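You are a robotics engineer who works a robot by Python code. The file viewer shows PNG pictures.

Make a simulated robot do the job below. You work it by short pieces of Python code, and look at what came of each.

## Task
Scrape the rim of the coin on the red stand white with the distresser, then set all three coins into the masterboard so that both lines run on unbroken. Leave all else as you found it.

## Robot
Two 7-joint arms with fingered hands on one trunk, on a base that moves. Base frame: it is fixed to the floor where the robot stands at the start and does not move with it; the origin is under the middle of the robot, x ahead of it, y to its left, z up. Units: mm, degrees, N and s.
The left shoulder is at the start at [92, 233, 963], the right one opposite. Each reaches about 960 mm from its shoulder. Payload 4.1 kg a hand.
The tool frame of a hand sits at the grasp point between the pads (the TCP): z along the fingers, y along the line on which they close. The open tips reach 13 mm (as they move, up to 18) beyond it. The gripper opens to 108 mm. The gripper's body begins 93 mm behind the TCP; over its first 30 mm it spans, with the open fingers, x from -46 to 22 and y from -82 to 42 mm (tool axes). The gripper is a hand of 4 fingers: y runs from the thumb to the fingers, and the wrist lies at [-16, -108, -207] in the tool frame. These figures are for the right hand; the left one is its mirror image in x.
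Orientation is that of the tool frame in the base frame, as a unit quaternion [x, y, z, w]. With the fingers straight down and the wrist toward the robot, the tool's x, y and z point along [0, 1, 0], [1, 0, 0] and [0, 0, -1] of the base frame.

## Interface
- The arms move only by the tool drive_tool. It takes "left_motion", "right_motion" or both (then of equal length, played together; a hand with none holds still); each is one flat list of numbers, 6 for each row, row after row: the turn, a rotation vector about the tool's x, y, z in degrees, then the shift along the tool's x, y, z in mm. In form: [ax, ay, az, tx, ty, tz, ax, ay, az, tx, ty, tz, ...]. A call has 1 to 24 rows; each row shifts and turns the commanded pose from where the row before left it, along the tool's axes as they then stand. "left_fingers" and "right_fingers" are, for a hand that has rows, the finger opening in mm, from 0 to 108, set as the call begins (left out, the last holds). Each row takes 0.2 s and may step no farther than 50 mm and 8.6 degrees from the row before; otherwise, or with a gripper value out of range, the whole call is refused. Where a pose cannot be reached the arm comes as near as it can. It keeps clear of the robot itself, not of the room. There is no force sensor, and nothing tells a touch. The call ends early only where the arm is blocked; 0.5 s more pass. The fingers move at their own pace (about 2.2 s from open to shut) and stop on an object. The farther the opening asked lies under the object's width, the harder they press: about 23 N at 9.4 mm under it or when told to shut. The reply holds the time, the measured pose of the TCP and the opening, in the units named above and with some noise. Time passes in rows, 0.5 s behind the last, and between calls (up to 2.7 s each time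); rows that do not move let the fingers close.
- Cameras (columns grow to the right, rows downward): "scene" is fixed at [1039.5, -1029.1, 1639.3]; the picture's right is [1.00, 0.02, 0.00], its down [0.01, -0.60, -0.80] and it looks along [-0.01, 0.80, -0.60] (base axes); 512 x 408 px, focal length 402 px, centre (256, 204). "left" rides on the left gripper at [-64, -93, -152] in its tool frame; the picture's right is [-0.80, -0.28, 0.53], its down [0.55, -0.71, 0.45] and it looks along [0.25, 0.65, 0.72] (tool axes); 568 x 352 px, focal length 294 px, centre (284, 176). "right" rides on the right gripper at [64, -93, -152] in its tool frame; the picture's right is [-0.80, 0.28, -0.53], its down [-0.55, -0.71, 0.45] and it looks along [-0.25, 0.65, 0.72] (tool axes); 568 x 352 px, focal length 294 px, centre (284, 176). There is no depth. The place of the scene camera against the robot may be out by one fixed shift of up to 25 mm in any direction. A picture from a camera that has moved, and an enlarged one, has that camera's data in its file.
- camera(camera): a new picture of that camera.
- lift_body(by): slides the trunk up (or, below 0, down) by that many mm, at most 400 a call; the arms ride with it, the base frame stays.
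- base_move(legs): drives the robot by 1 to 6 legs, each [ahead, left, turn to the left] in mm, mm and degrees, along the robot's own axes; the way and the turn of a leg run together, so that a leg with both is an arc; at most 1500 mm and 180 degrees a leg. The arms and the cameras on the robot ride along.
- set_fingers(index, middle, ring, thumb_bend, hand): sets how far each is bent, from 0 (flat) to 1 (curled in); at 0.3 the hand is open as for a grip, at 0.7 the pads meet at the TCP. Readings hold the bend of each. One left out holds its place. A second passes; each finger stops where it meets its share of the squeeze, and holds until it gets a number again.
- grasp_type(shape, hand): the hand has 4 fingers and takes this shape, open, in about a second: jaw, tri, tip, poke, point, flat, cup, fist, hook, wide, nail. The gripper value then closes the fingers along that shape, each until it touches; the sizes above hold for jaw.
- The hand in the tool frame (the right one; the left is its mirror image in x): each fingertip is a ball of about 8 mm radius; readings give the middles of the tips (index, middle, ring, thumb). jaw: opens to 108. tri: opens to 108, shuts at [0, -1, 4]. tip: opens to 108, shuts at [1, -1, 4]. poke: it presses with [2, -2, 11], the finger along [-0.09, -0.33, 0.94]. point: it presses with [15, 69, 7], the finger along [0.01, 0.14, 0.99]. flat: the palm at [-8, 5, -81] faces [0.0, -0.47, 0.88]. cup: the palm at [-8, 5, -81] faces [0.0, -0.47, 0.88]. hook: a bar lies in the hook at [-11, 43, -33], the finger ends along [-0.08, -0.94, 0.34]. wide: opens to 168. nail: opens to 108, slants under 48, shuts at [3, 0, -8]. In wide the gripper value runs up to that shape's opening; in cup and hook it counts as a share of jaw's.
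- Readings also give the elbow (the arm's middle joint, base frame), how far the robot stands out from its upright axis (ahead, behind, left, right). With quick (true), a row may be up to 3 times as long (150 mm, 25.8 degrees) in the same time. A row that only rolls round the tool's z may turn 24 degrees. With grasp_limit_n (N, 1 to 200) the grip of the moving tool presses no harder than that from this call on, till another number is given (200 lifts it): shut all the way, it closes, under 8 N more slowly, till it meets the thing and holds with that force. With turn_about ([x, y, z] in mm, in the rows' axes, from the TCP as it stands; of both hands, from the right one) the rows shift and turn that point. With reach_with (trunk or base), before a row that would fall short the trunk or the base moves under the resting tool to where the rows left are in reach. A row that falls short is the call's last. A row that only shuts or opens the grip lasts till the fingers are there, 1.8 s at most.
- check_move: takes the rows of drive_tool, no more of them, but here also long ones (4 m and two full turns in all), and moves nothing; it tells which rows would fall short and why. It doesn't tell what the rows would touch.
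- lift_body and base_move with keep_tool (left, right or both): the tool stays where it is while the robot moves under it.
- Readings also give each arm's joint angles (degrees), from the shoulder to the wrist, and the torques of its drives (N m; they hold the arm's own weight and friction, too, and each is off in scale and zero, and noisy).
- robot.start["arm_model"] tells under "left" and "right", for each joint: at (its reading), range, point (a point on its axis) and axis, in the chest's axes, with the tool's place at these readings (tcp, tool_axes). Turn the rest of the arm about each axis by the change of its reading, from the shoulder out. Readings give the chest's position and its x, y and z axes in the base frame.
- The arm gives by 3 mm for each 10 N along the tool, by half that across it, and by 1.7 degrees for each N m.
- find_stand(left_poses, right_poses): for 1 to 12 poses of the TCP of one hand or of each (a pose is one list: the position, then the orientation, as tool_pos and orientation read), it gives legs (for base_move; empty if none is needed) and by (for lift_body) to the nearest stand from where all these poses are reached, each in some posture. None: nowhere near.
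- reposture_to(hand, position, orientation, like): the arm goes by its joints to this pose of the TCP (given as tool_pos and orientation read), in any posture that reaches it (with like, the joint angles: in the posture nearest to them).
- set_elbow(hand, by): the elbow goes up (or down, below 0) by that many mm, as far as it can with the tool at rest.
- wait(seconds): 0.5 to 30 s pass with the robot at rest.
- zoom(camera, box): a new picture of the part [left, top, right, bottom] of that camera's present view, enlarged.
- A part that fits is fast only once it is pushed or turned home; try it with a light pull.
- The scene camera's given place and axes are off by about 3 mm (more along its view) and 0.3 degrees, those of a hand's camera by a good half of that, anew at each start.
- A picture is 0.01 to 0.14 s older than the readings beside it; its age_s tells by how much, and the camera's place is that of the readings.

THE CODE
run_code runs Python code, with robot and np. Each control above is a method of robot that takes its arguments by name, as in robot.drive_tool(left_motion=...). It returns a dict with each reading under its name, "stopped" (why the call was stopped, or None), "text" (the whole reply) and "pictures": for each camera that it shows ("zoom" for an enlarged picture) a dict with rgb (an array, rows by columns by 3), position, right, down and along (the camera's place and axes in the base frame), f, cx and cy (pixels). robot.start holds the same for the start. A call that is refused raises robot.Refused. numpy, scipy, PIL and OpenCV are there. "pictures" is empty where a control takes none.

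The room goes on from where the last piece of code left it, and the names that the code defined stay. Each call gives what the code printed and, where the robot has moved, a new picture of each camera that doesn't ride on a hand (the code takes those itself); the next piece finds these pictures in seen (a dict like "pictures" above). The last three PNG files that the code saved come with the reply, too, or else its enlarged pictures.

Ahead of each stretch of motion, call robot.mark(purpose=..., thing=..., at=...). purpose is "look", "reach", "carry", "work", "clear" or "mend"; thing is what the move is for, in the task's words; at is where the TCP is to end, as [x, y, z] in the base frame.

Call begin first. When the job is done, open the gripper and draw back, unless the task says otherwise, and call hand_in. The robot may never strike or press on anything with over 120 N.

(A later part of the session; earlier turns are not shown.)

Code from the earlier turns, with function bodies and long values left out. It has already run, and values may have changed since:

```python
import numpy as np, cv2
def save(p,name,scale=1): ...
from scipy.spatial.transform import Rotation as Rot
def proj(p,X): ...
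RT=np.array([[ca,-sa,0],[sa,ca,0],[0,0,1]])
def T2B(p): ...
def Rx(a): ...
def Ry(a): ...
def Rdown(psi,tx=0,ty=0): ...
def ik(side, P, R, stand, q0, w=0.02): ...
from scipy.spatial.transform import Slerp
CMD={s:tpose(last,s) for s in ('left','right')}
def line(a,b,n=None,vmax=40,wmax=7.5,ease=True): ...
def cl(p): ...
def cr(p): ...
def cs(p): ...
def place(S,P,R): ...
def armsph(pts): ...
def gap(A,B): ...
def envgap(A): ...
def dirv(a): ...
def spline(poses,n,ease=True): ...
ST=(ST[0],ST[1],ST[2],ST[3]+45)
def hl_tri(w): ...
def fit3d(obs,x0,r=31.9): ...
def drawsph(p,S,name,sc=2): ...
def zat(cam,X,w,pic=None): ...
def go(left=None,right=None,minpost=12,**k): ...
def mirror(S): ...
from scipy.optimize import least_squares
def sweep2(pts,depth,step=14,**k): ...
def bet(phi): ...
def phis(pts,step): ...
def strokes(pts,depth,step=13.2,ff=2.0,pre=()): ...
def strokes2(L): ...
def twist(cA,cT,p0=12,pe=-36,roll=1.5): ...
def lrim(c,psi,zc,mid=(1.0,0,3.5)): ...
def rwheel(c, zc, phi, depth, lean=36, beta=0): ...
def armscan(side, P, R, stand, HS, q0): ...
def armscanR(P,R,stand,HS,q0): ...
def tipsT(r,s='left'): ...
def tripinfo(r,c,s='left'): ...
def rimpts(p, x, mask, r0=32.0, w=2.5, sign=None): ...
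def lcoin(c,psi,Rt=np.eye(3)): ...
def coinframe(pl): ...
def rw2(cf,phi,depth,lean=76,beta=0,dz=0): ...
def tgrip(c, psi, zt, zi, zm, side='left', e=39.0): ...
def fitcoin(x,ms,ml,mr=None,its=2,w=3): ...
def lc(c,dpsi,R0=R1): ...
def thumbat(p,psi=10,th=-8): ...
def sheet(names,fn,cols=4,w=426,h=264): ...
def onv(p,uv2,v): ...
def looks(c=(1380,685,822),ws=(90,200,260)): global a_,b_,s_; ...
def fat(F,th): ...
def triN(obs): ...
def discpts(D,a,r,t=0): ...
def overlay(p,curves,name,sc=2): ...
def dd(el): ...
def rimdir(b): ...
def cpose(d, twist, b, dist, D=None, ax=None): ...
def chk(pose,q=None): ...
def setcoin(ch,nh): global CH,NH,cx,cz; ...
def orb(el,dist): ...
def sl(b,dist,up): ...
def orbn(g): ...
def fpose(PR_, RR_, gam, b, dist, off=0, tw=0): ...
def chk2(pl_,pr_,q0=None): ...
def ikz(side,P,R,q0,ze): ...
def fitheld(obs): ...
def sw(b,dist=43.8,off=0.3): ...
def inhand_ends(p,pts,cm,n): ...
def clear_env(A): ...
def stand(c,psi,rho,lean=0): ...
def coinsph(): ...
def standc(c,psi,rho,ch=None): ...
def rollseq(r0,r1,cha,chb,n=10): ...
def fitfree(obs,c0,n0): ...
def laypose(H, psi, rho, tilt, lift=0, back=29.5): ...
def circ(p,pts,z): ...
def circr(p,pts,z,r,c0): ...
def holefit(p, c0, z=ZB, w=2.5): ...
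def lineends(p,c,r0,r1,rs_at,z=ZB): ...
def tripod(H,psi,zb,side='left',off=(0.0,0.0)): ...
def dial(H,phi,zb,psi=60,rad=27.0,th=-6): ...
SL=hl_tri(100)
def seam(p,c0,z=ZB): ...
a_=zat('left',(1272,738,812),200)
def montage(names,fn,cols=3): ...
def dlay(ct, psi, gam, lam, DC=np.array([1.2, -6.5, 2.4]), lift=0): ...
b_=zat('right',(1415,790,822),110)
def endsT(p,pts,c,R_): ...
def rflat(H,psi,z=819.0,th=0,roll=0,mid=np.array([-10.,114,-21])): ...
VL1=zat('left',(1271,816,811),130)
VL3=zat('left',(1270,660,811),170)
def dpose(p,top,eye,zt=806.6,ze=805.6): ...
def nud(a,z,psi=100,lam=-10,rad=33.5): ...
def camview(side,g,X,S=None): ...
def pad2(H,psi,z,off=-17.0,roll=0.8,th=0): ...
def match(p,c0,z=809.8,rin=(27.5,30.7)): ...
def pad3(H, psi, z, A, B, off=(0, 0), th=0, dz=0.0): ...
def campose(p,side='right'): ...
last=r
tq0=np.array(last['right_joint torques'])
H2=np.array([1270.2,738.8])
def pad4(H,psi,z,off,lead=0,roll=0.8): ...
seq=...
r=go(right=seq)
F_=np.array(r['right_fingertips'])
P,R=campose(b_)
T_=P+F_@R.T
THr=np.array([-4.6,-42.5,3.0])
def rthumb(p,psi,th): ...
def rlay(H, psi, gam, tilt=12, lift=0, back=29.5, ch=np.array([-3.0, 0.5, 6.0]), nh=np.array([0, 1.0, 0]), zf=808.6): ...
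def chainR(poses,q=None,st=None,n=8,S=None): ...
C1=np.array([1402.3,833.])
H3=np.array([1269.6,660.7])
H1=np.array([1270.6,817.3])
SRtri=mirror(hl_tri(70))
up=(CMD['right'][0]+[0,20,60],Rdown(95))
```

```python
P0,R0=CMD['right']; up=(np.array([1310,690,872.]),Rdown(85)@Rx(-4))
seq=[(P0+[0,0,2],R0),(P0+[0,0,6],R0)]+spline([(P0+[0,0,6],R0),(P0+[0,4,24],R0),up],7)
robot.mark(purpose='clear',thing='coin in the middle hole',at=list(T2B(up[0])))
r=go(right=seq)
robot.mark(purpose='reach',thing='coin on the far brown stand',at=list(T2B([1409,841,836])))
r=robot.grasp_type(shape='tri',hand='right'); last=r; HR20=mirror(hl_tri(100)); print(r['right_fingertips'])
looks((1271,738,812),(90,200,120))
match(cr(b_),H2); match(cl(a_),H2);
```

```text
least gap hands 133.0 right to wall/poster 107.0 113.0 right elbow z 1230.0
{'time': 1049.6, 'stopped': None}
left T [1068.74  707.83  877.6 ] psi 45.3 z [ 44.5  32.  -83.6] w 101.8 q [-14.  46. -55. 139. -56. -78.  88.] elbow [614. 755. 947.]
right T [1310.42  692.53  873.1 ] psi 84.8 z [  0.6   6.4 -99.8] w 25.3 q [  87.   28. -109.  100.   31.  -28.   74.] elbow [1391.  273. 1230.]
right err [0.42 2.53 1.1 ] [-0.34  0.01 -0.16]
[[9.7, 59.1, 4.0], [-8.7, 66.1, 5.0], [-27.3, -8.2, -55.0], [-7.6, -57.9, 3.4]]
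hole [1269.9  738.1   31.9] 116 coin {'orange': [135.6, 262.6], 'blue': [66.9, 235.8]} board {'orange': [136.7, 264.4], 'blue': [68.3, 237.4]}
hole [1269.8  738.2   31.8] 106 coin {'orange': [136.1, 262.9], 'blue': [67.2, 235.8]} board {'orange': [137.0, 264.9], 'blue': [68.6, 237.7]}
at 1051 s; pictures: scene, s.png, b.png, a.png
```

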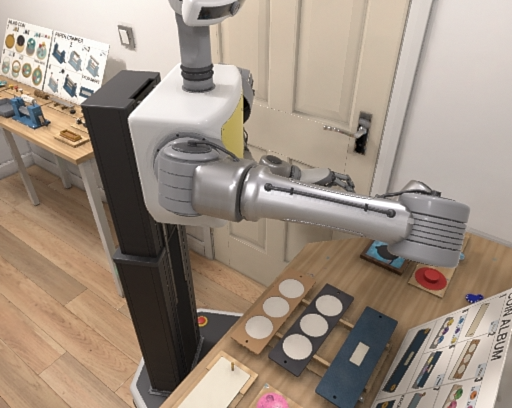

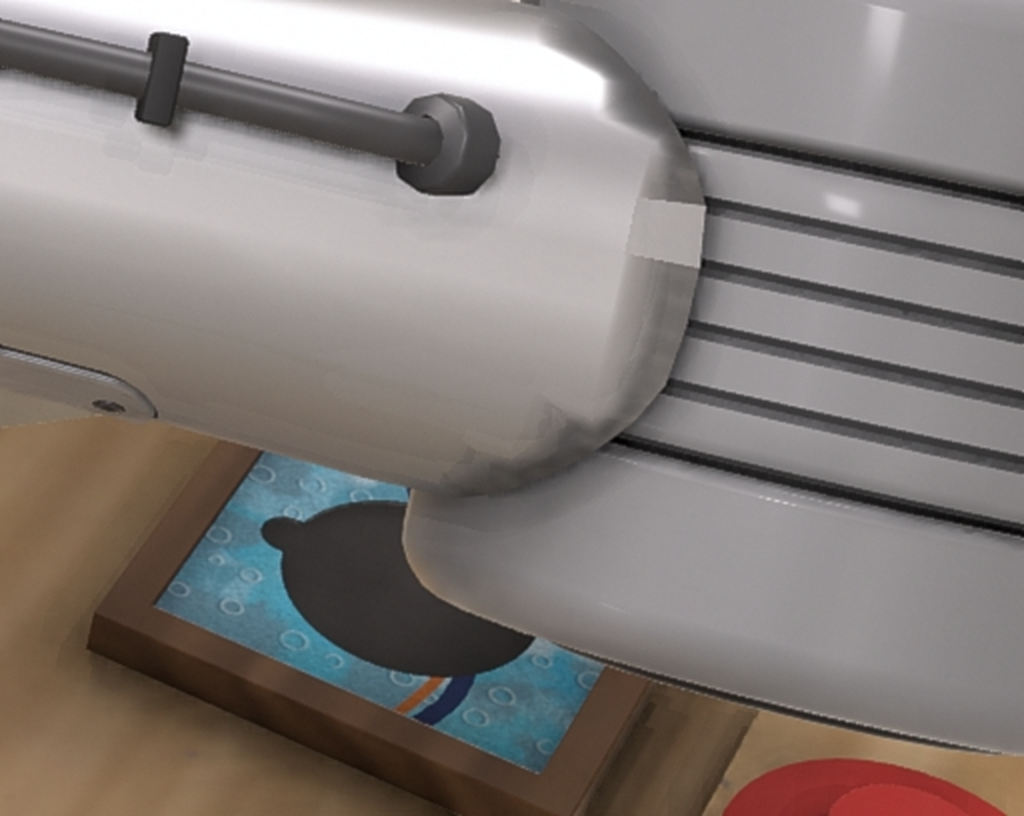

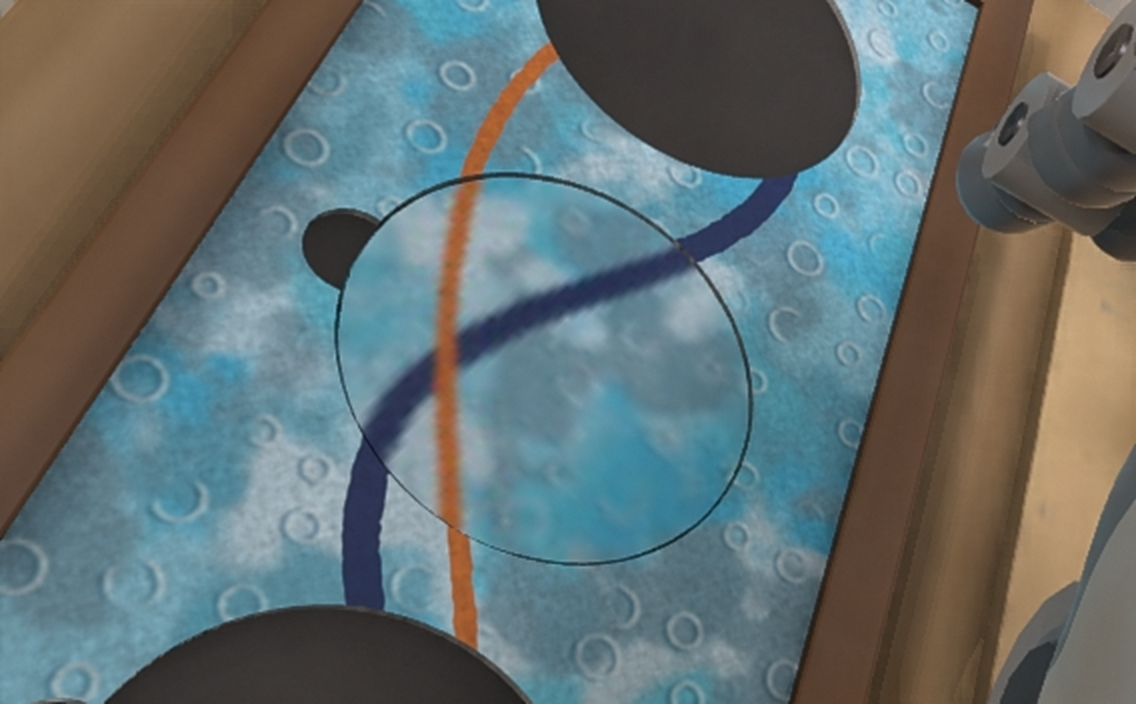

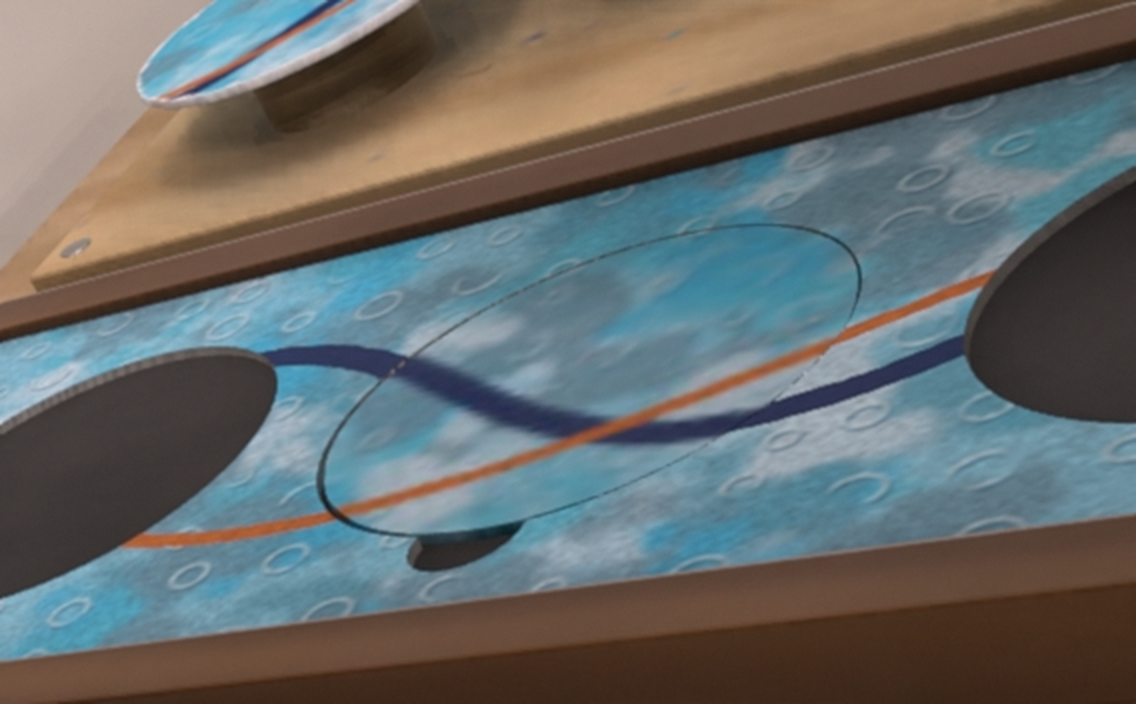

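```python
def emptyhole(p,c0,z=809.8):
    c=np.array(c0,float)
    for it in range(3):
        th=np.radians(np.arange(0,360,3)); rs=np.arange(29,36,0.05)
        X=np.stack([c[0]+np.outer(np.cos(th),rs),c[1]+np.outer(np.sin(th),rs),np.full((len(th),len(rs)),z)],-1)
        uv=proj(p,X.reshape(-1,3)@RT.T).reshape(len(th),len(rs),2).astype(np.float32)
        g=cv2.remap(p['rgb'].astype(np.float32)[...,2],uv[...,0]-0.5,uv[...,1]-0.5,cv2.INTER_LINEAR)
        d=np.gradient(cv2.GaussianBlur(g,(0,0),sigmaX=3,sigmaY=0.1),axis=1); k=d[:,8:-8].argmax(1)+8
        pts=X[np.arange(len(th)),k]; s=least_squares(lambda x:np.linalg.norm(pts[:,:2]-x[:2],axis=1)-x[2],np.r_[c,32.3],loss='cauchy',f_scale=0.2); c=s.x[:2]
    h=s.x; bo=lineends(p,h,h[2]+0.7,h[2]+3.0,h[2],z=z); print('hole',h.round(1),int((np.abs(s.fun)<0.4).sum()),bo); return h,bo
v3=zat('right',np.r_[H3,810],230); v1=zat('right',np.r_[H1,810],130)
E3=emptyhole(cr(v3),H3); E1=emptyhole(cr(v1),H1); emptyhole(cl(VL3),H3); emptyhole(cl(VL1),H1)
save(v3,'s.png',2)
PS=22; hov=rthumb(np.r_[C1-30*dirv(PS)[:2],846],PS,-16)
slr=Slerp([0,1],Rot.from_matrix([CMD['right'][1],hov[1]]))
seq=spline([CMD['right'],(np.array([1365,775,875.]),slr(0.6).as_matrix()),hov],13)
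print([round(clear_env(place(HR20,*a))) for a in seq])
r=go(right=seq,rf=70,grasp_limit_n=200); print(r['right_fingertips']); print(tipsT(r,'right').round(1))
b_=zat('right',(1400,830,823),200); save(b_,'b.png',2); a_=zat('left',(1400,830,828),80); save(a_,'a.png',2)
```

```text
hole [1269.5  660.2   32.3] 105 {'orange': [82.6, 302.6], 'blue': [106.8, 314.3]}
hole [1270.3  816.3   32.2] 102 {'orange': [83.3, 228.6], 'blue': [97.2, 314.4]}
hole [1269.5  661.    29.5] 94 {'orange': [79.6], 'blue': [106.5]}
hole [1270.6  814.1   32. ] 104 {'orange': [83.6, 228.8], 'blue': [97.4, 314.7]}
[42, 42, 42, 41, 41, 40, 38, 37, 34, 32, 31, 20, 13]
least gap hands 113.0 right to wall/poster 37.0 163.0 right elbow z 1126.0
{'time': 1053.8, 'stopped': None}
left T [1068.94  707.36  877.7 ] psi 45.3 z [ 44.5  32.  -83.6] w 101.8 q [-14.  46. -55. 138. -57. -77.  88.] elbow [609. 751. 952.]
right T [1411.18  842.35  859.8 ] psi 22.1 z [ 26.    9.5 -96.1] w 71.1 q [ 79.  -8. -99.  45.  31. -64. 104.] elbow [1243.  440. 1125.]
right err [ 1.31  1.33 -0.8 ] [-0.46 -0.28 -0.04]
[[8.9, 43.3, 5.5], [-10.3, 43.1, 4.3], [-27.0, -7.1, -60.7], [-5.6, -41.4, 2.7]]
[[1447.8  866.8  866.4]
 [1454.5  848.8  867.7]
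 [1399.2  808.9  916.4]
 [1377.1  822.4  845.8]]
at 1054 s; pictures: scene, s.png, b.png, a.png
```

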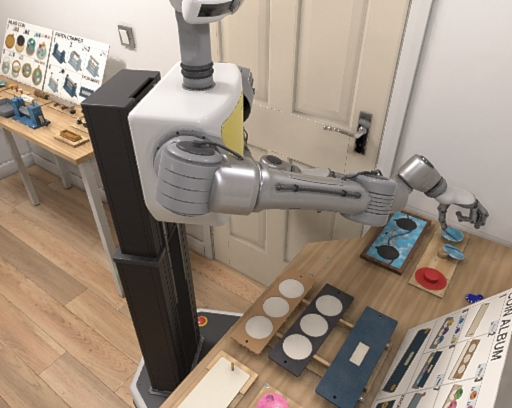

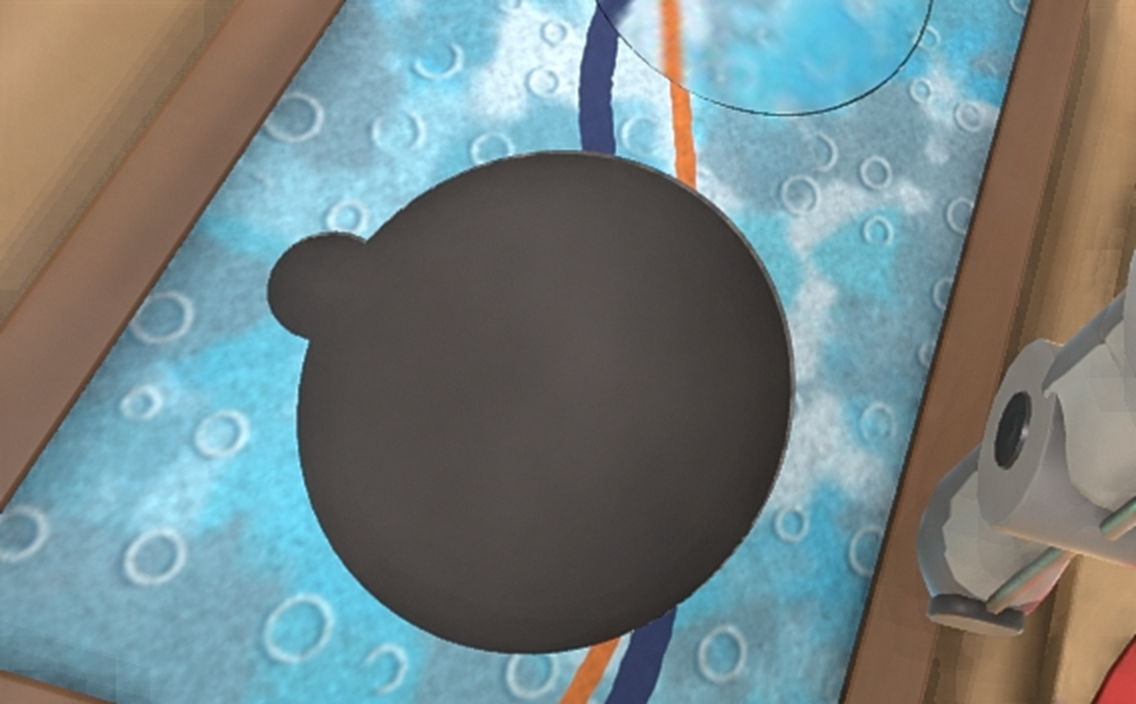

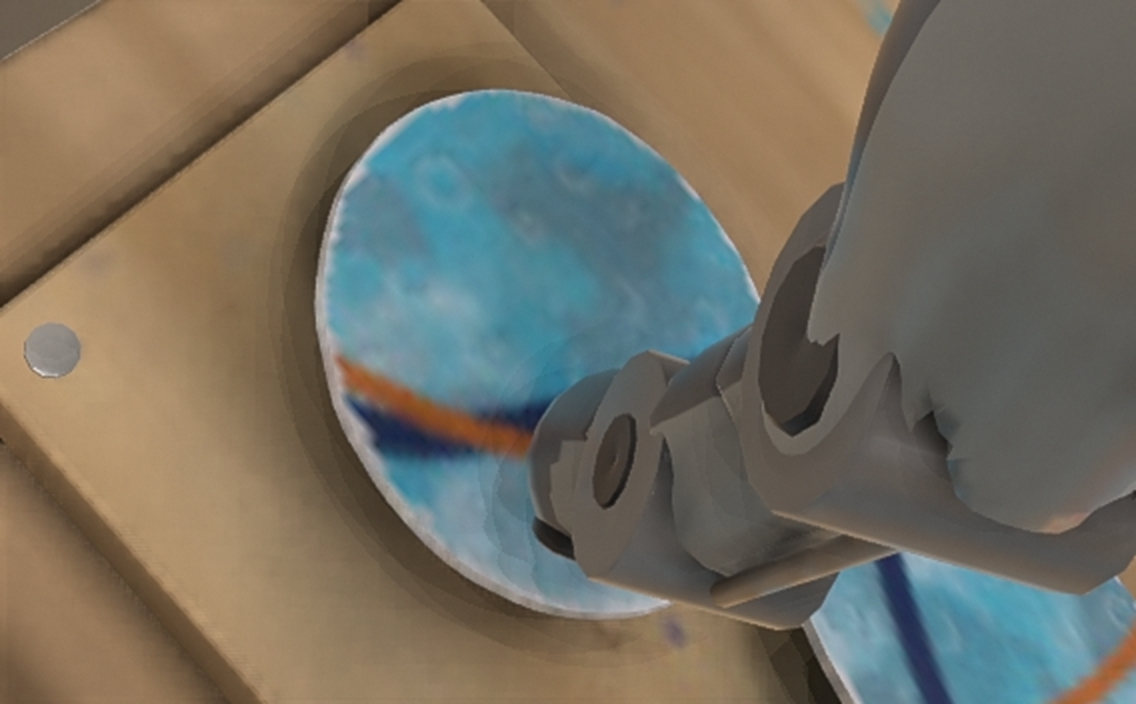

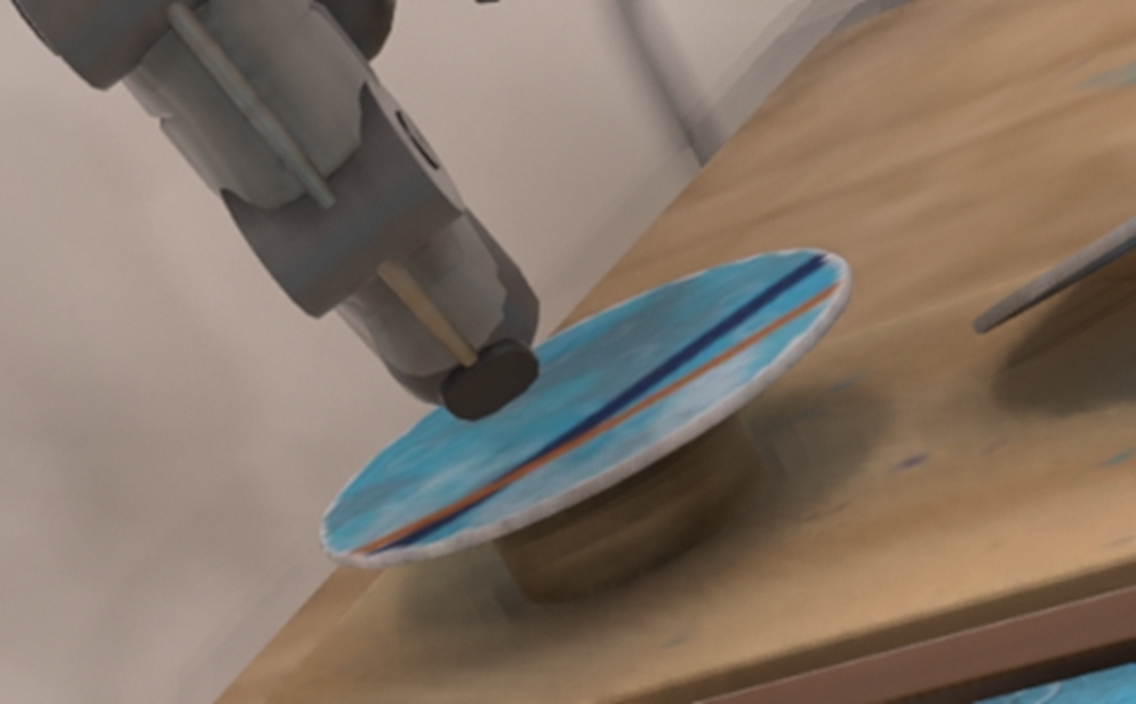

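```python
s_=zat('scene',(1402,830,828),50); save(s_,'s.png',2)
pR1=[(326,300),(332,230),(355,172),(400,122),(450,98),(500,90),(560,99),(620,127),(680,176),(730,240),(758,298),(335,370),(365,440),(410,510),(470,568),(540,602),(610,613)]
pL1=[(321,530),(340,488),(400,437),(570,325),(650,289),(730,260),(800,248),(838,256),(848,272),(825,310),(760,370),(680,423),(580,478),(480,523),(400,550),(345,555)]
x1,R1_=fit3d([(cr(b_),pR1),(cl(a_),pL1)],[1402,833,823,0.1,0.1],r=32.05)
for z in (821,823,825): print(z,circ(cr(b_),pR1,z),circ(cl(a_),pL1,z))
print('right',endsT(cr(b_),[(334,366),(358,422)],x1[:3],R1_))
print('left',endsT(cl(a_),[(355,555),(840,287),(385,551),(825,256)],x1[:3],R1_))
T_=tipsT(last,'right'); drawsph(cl(a_),np.c_[T_,[8]*4],'a.png'); drawsph(cr(b_),np.c_[T_,[8]*4],'b.png')
```

```text
centre [1402.84  832.64  822.62] normal [0.02 0.01 1.  ] tilt 1.2 res 2.23 low [1431.19  847.56  821.93] high [1374.48  817.72  823.31]
821 (array([1404.4,  832.2,   31.9]), np.float64(0.2)) (array([1406.5,  837.2,   31.4]), np.float64(1.6))
823 (array([1402.6,  832.5,   31.5]), np.float64(0.2)) (array([1400.4,  833.1,   31. ]), np.float64(1.5))
825 (array([1400.8,  832.8,   31.1]), np.float64(0.2)) (array([1394.3,  829.1,   30.5]), np.float64(1.5))
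right [(148.4, 31.7), (159.8, 31.3)]
left [(153.1, 34.3), (280.4, 30.0), (162.7, 34.2), (311.2, 28.8)]
at 1054 s; pictures: s.png, a.png, b.png
```

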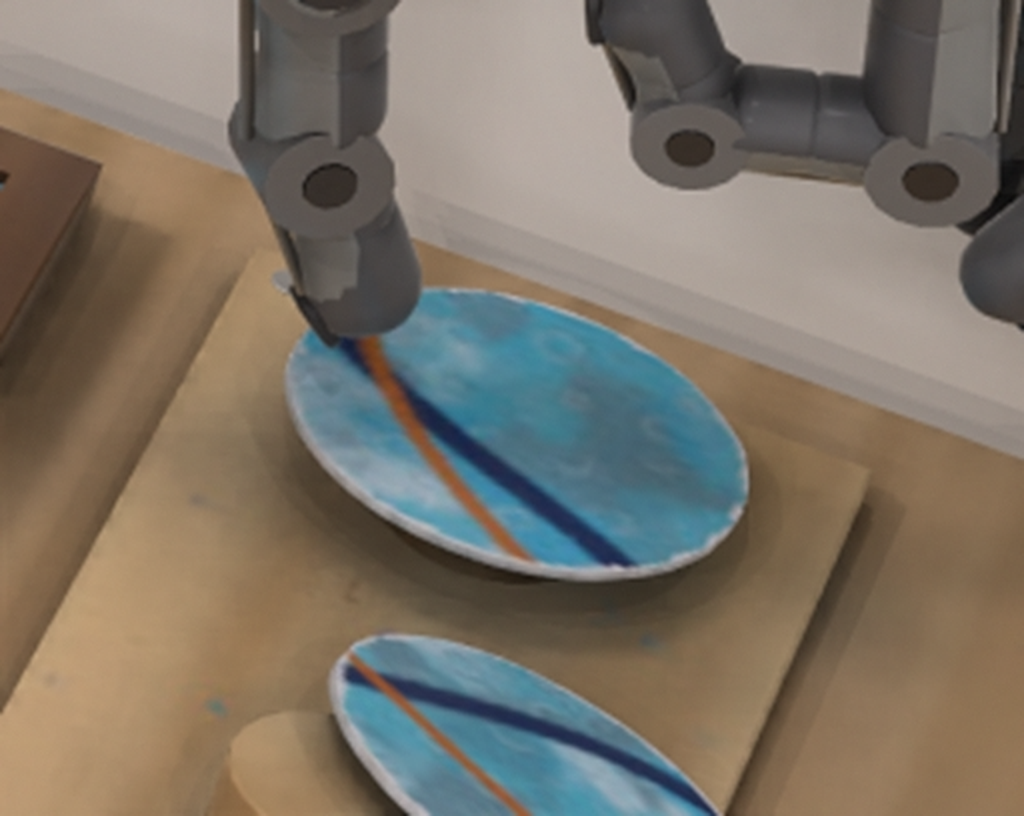

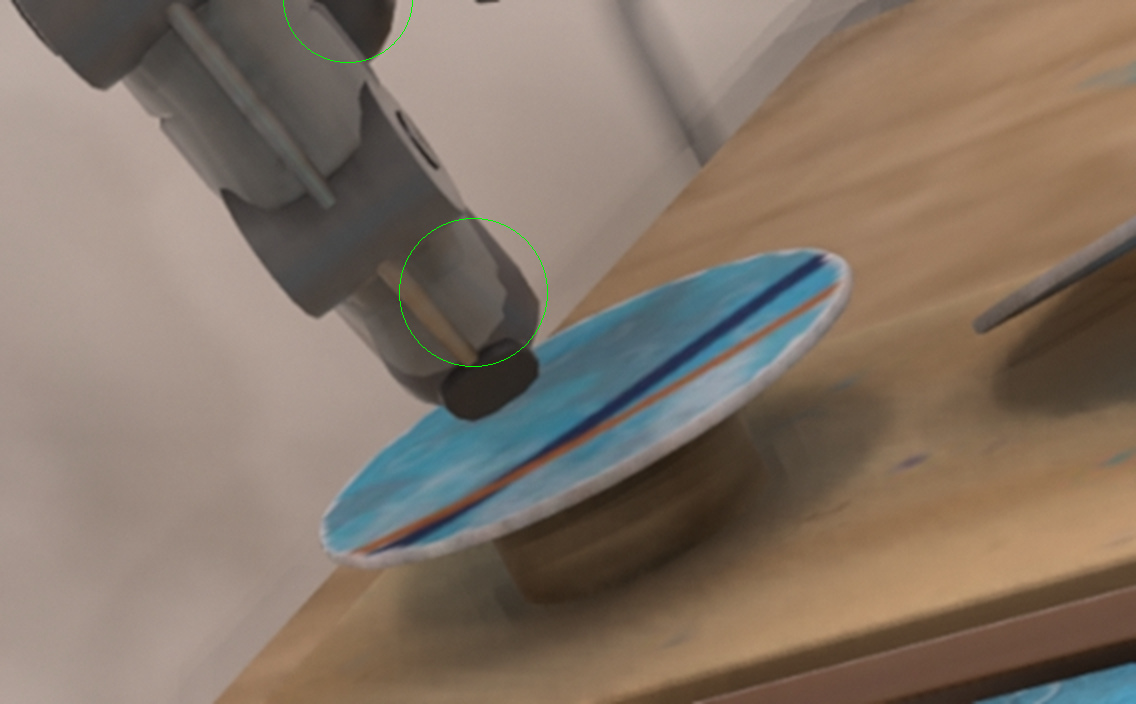

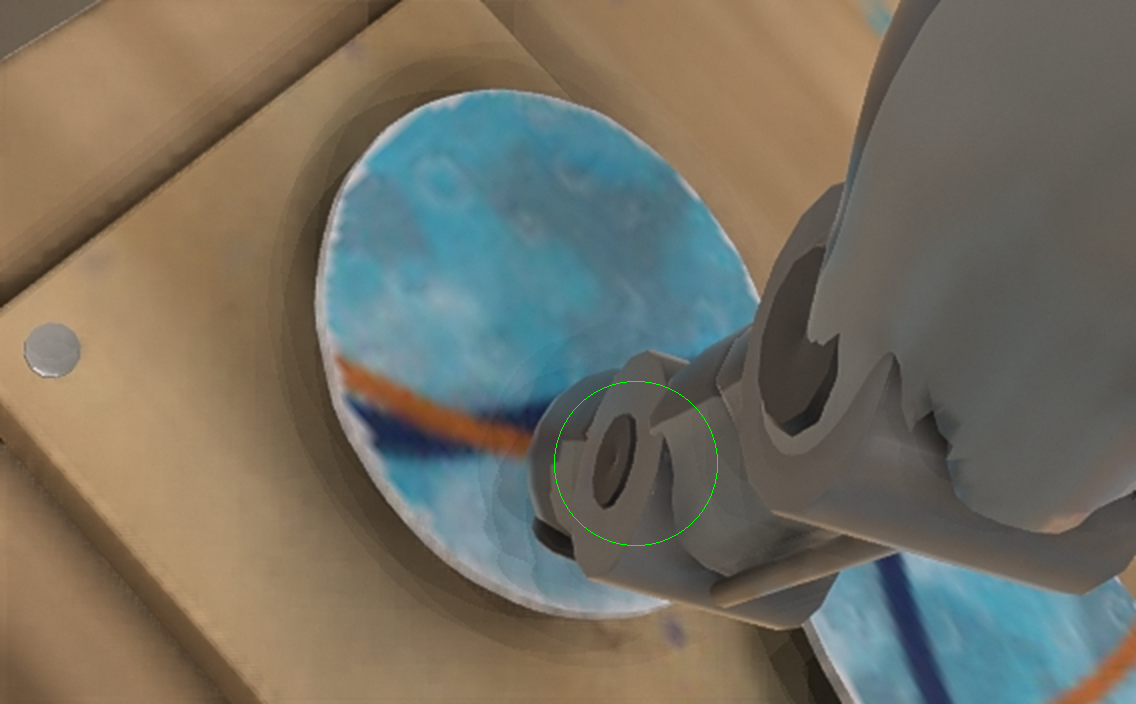

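```python
X,e=triN([(cl(a_),(462,322)),(cr(b_),(620,457)),(cs(s_),(363,283))]); P,R=campose(b_); print(X.round(1),e,'hand',(R.T@(X-P)).round(1),'settled',(P-CMD['right'][0]).round(1))
X,e=triN([(cl(a_),(462,322)),(cr(b_),(620,457))]); print(X.round(1),e,'hand',(R.T@(X-P)).round(1))
C1=np.array([1403.3,832.4]); g=CMD['right']; THr=g[1].T@(X-g[0]); print(THr)
tp=C1-29.3*dirv(PS)[:2]
seq=[rthumb(np.r_[tp,z],PS,-16) for z in (839,834,831,828.5,826,824,822.5)]
robot.mark(purpose='work',thing='coin on the far brown stand, tipped up to be pinched',at=list(T2B(seq[-1][0])))
r=go(right=seq); print(tipsT(r,'right').round(1))
looks((1400,830,832),(64,220,90))
```

```text
[1376.3  824.3  844.3] [np.float64(0.9), np.float64(1.0), np.float64(0.3)] hand [ -3.7 -41.3   4.3] settled [ 0.6  1.3 -0.9]
[1376.8  824.3  843.9] [np.float64(0.9), np.float64(0.9)] hand [ -3.9 -40.8   4.8]
[ -3.12 -40.08   5.92]
least gap hands 107.0 right to wall/poster 40.0 230.0 right elbow z 1110.0
{'time': 1056.1, 'stopped': None}
left T [1068.72  707.69  877.6 ] psi 45.3 z [ 44.5  32.  -83.6] w 101.8 q [-14.  46. -55. 138. -57. -77.  88.] elbow [613. 753. 949.]
right T [1409.65  840.33  840.  ] psi 22.1 z [ 26.    9.5 -96.1] w 71.1 q [  78.   -9. -101.   44.   31.  -62.  105.] elbow [1240.  439. 1116.]
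right err [0.48 2.19 0.77] [-0.46 -0.28 -0.04]
[[1446.3  864.8  846.6]
 [1453.   846.8  847.9]
 [1397.6  806.9  896.6]
 [1375.6  820.4  826. ]]
at 1056 s; pictures: scene, s.png, b.png, a.png
```

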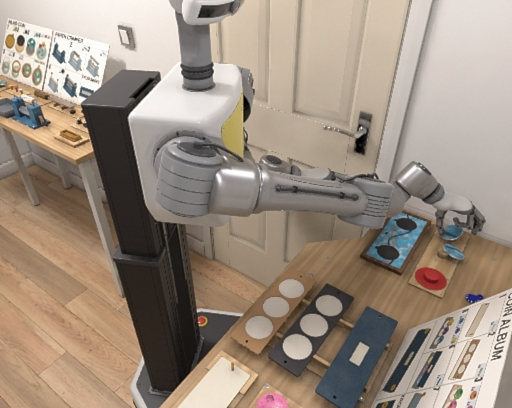

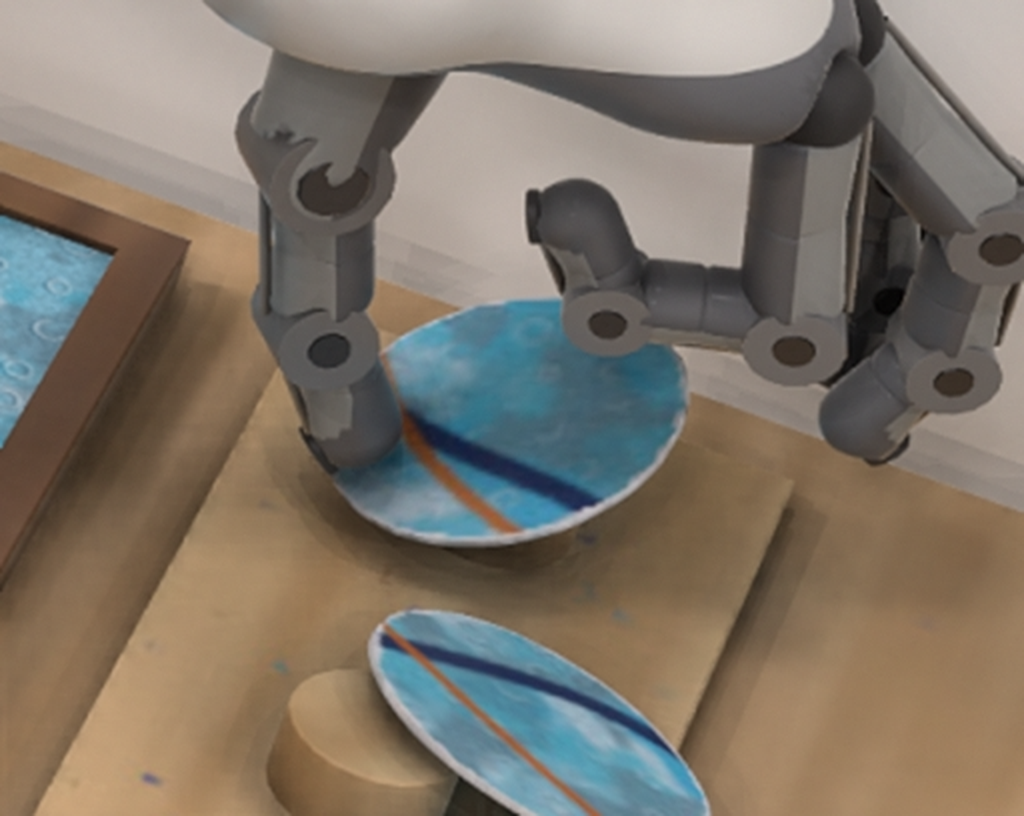

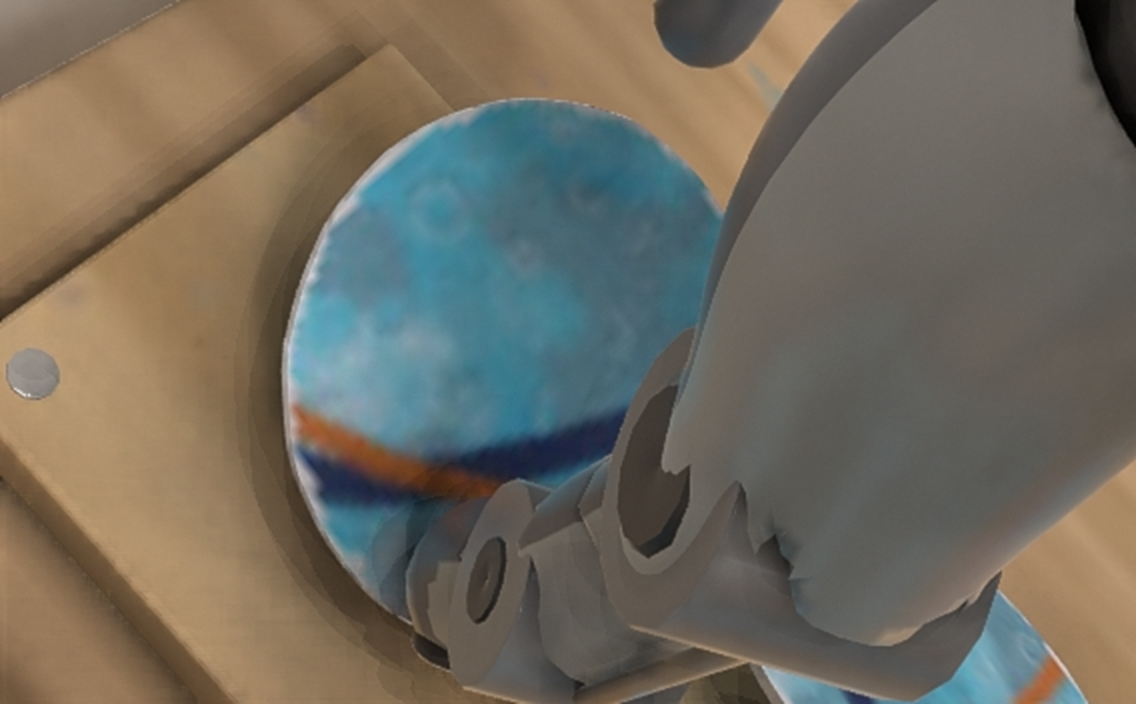

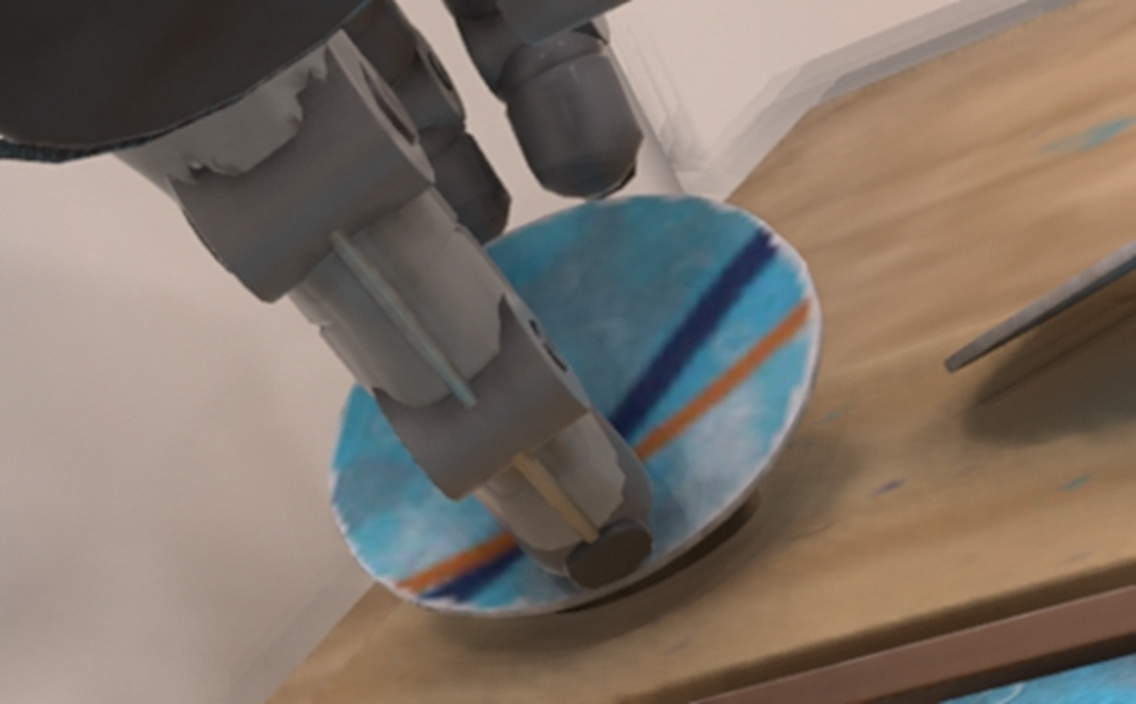

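```python
pR1=[(292,400),(292,340),(312,260),(355,188),(420,130),(480,104),(540,99),(610,112),(670,148),(718,210),(300,470),(335,545),(380,600)]
pL1=[(332,490),(338,430),(352,390),(500,237),(570,208),(640,195),(710,200),(770,228),(808,275),(815,335),(798,410),(760,475),(690,540),(560,600),(480,610),(410,595),(360,555)]
pS1=[(385,350),(430,320),(490,302),(550,299),(680,362),(688,400),(668,450),(620,495),(550,529),(480,539),(410,529),(355,498)]
def fitc(obs,c0,az,tilt):
    rv=np.cross([0,0,1.],dirv(az))*tilt; x,R_=fit3d(obs,np.r_[c0,rv[:2]],r=32.0); n=R_[:,2]; print('falls toward',np.degrees(np.arctan2(n[1],n[0])).round(1)%360); return x[:3],R_
c1,Rc1=fitc([(cr(b_),pR1),(cl(a_),pL1),(cs(s_),pS1)],[1400,831,830],202,30)
P,R=campose(b_); print('hand',P.round(1),'thumb',(P+R@[-3.9,-40.8,4.8]).round(1))
for nm,f in (('i.755',[9,-2,-3]),('m',[-9,-2,-3]),('y20',[9,20,4]),('y20m',[-9.5,20,4]),('y8',[9,8,3.5])):
    X=P+R@np.array(f); print(nm,X.round(1),'to coin plane',round((X-c1)@Rc1[:,2],1),'from centre',np.linalg.norm(X-c1).round(1),'from post axis',np.linalg.norm(X[:2]-C1).round(1))
```

```text
centre [1397.68  831.66  829.37] normal [-0.45 -0.22  0.87] tilt 29.7 res 1.67 low [1372.65  819.6   813.49] high [1422.71  843.72  845.24]
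falls toward 205.9
hand [1408.8  839.5  839.2] thumb [1375.3  821.4  823.3]
i.755 [1402.9  846.8  841.4] to coin plane 4.9 from centre 20.0 from post axis 14.4
m [1409.7  830.1  841.6] to coin plane 5.6 from centre 17.2 from post axis 6.7
y20 [1424.2  855.5  840.7] to coin plane -7.1 from centre 37.5 from post axis 31.2
y20m [1431.2  838.4  841. ] to coin plane -6.3 from centre 36.1 from post axis 28.6
y8 [1413.4  851.1  837.9] to coin plane -3.8 from centre 26.4 from post axis 21.2
at 1056 s; pictures: none, as the robot has not moved
```

```python
seq=[rthumb(np.r_[tp,z],PS,th) for z,th in ((821.5,-15),(820.3,-14),(819.4,-13))]
r=go(right=seq,quiet=True)
looks((1400,830,832),(64,220,90))
P,R=campose(b_); print('hand',P.round(1),'thumb',(P+R@[-3.9,-40.8,4.8]).round(1))
```

```text
least gap hands 110.0 right to wall/poster 39.0 235.0 right elbow z 1113.0
right err [0.31 2.78 0.62] [-0.45 -0.33  0.17]
hand [1409.6  840.   834.6] thumb [1375.4  821.6  820.7]
at 1057 s; pictures: scene, s.png, b.png, a.png
```

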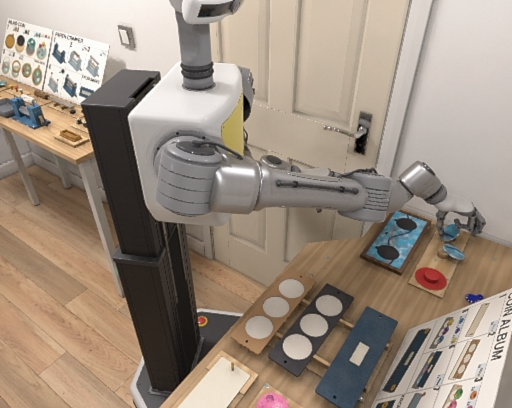

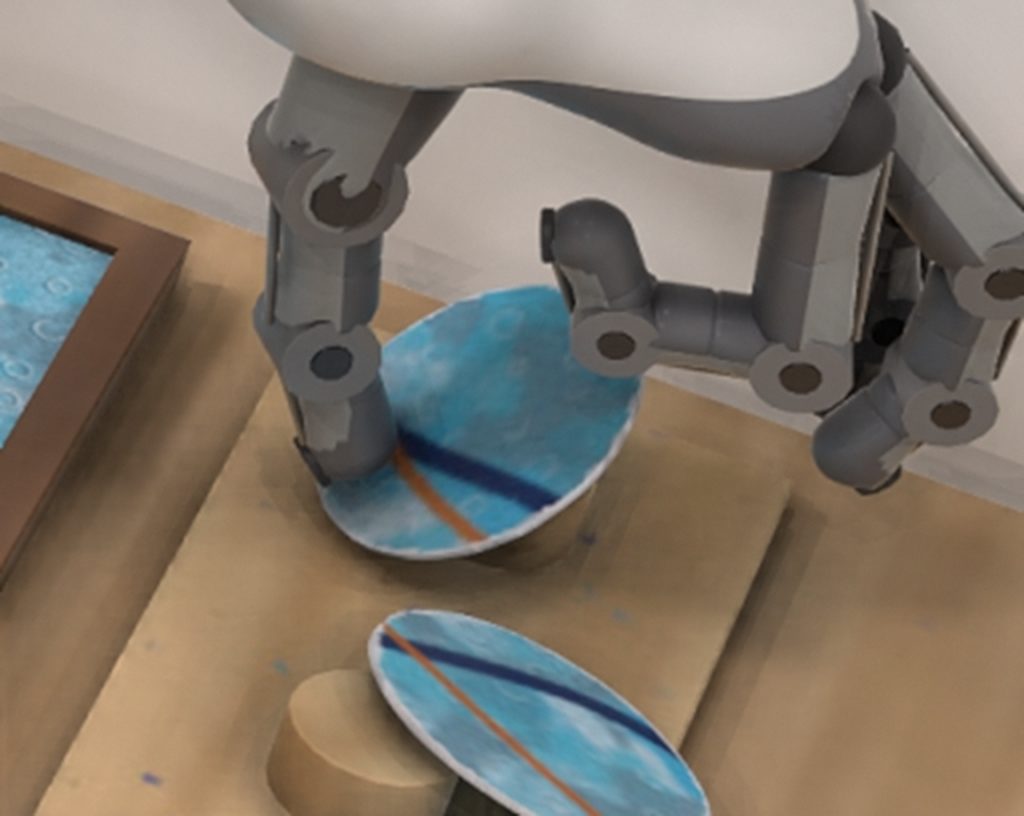

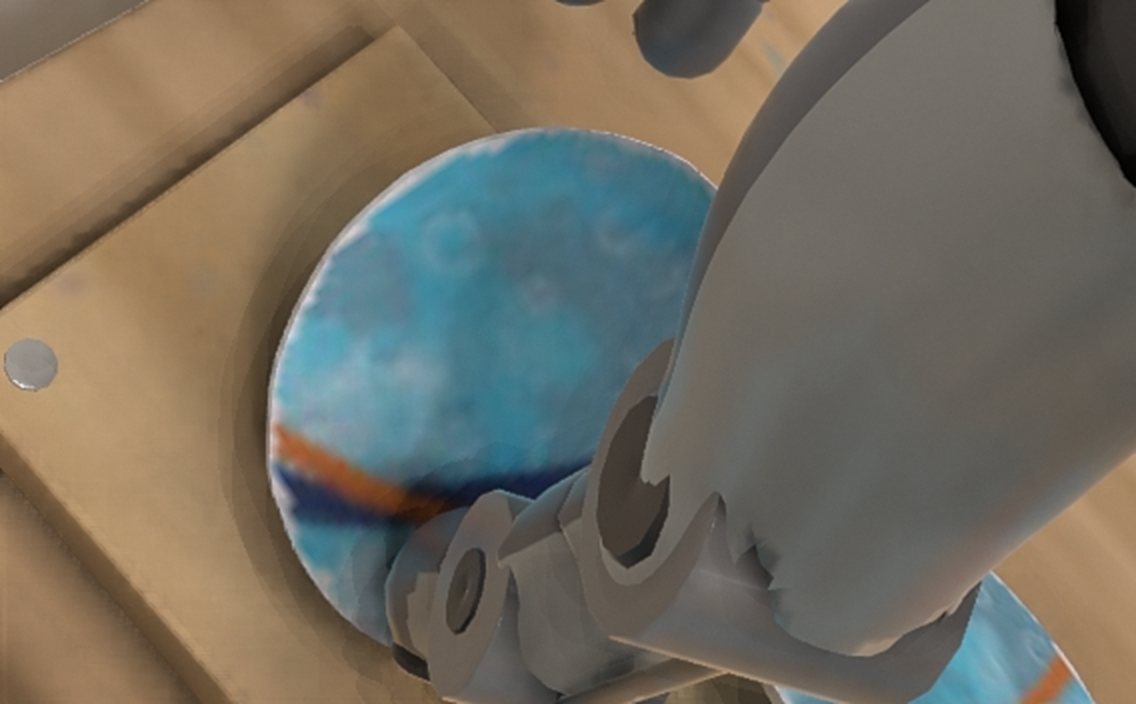

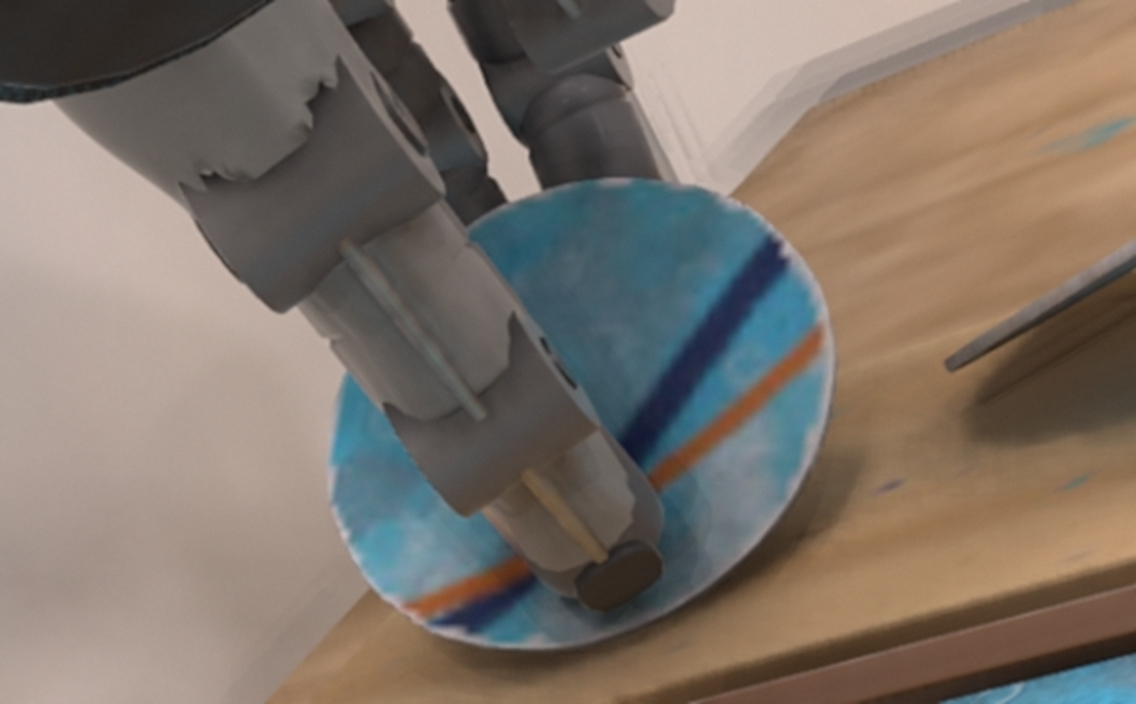

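```python
pR1=[(272,430),(280,360),(310,280),(360,213),(430,160),(490,135),(550,128),(620,138),(680,162),(715,188),(280,510),(315,580),(365,630)]
pL1=[(330,480),(333,420),(345,375),(475,222),(540,191),(610,178),(690,186),(760,222),(810,280),(830,350),(822,430),(785,505),(720,575),(640,623),(550,645),(470,636),(400,603),(350,545)]
pS1=[(385,350),(430,315),(490,292),(550,286),(639,380),(625,425),(590,475),(540,517),(480,544),(420,552),(360,540),(325,505)]
c1,Rc1=fitc([(cr(b_),pR1),(cl(a_),pL1),(cs(s_),pS1)],[1394,829,830],204,42)
for nm,f in (('i.755',[9,-2,-3]),('m',[-9,-2,-3]),('y20',[9,20,4]),('y20m',[-9.5,20,4]),('y8',[9,8,3.5]),('y8m',[-9,8,3.5])):
    X=P+R@np.array(f); print(nm,X.round(1),'to coin plane',round((X-c1)@Rc1[:,2],1),'from centre',np.linalg.norm(X-c1).round(1),'from post axis',np.linalg.norm(X[:2]-C1).round(1))
```

```text
centre [1393.67  828.94  829.07] normal [-0.64 -0.29  0.71] tilt 44.6 res 2.41 low [1372.99  819.41  806.58] high [1414.35  838.46  851.56]
falls toward 204.8
i.755 [1403.7  847.3  837. ] to coin plane -6.2 from centre 22.4 from post axis 14.9
m [1410.5  830.7  837.2] to coin plane -5.5 from centre 18.8 from post axis 7.4
y20 [1425.   856.1  835.2] to coin plane -23.6 from centre 41.9 from post axis 32.1
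y20m [1432.   839.   835.4] to coin plane -22.9 from centre 40.1 from post axis 29.5
y8 [1414.1  851.6  833. ] to coin plane -16.9 from centre 30.7 from post axis 22.0
y8m [1420.9  834.9  833.2] to coin plane -16.2 from centre 28.2 from post axis 17.8
at 1057 s; pictures: none, as the robot has not moved
```

```python
r=robot.set_fingers(index=0.735,middle=0.725,hand='right'); last=r
print(r['right_bend'],r['right_fingertips'])
looks((1400,830,832),(64,220,90))
P,R=campose(b_); F_=np.array(r['right_fingertips']); X=P+F_@R.T; print(X.round(1),((X-c1)@Rc1[:,2]).round(1))
```

```text
[0.71, 0.67, 0.95, 0.47] [[7.6, 8.6, 2.0], [-9.7, 11.7, 2.7], [-27.0, -7.1, -60.7], [-5.6, -44.0, 3.4]]
[[1414.9  850.3  834.6]
 [1424.4  835.5  834.8]
 [1400.4  807.7  892.5]
 [1372.9  818.6  821.4]] [-15.9 -17.4  47.1  10.9]
at 1058 s; pictures: scene, s.png, b.png, a.png
```

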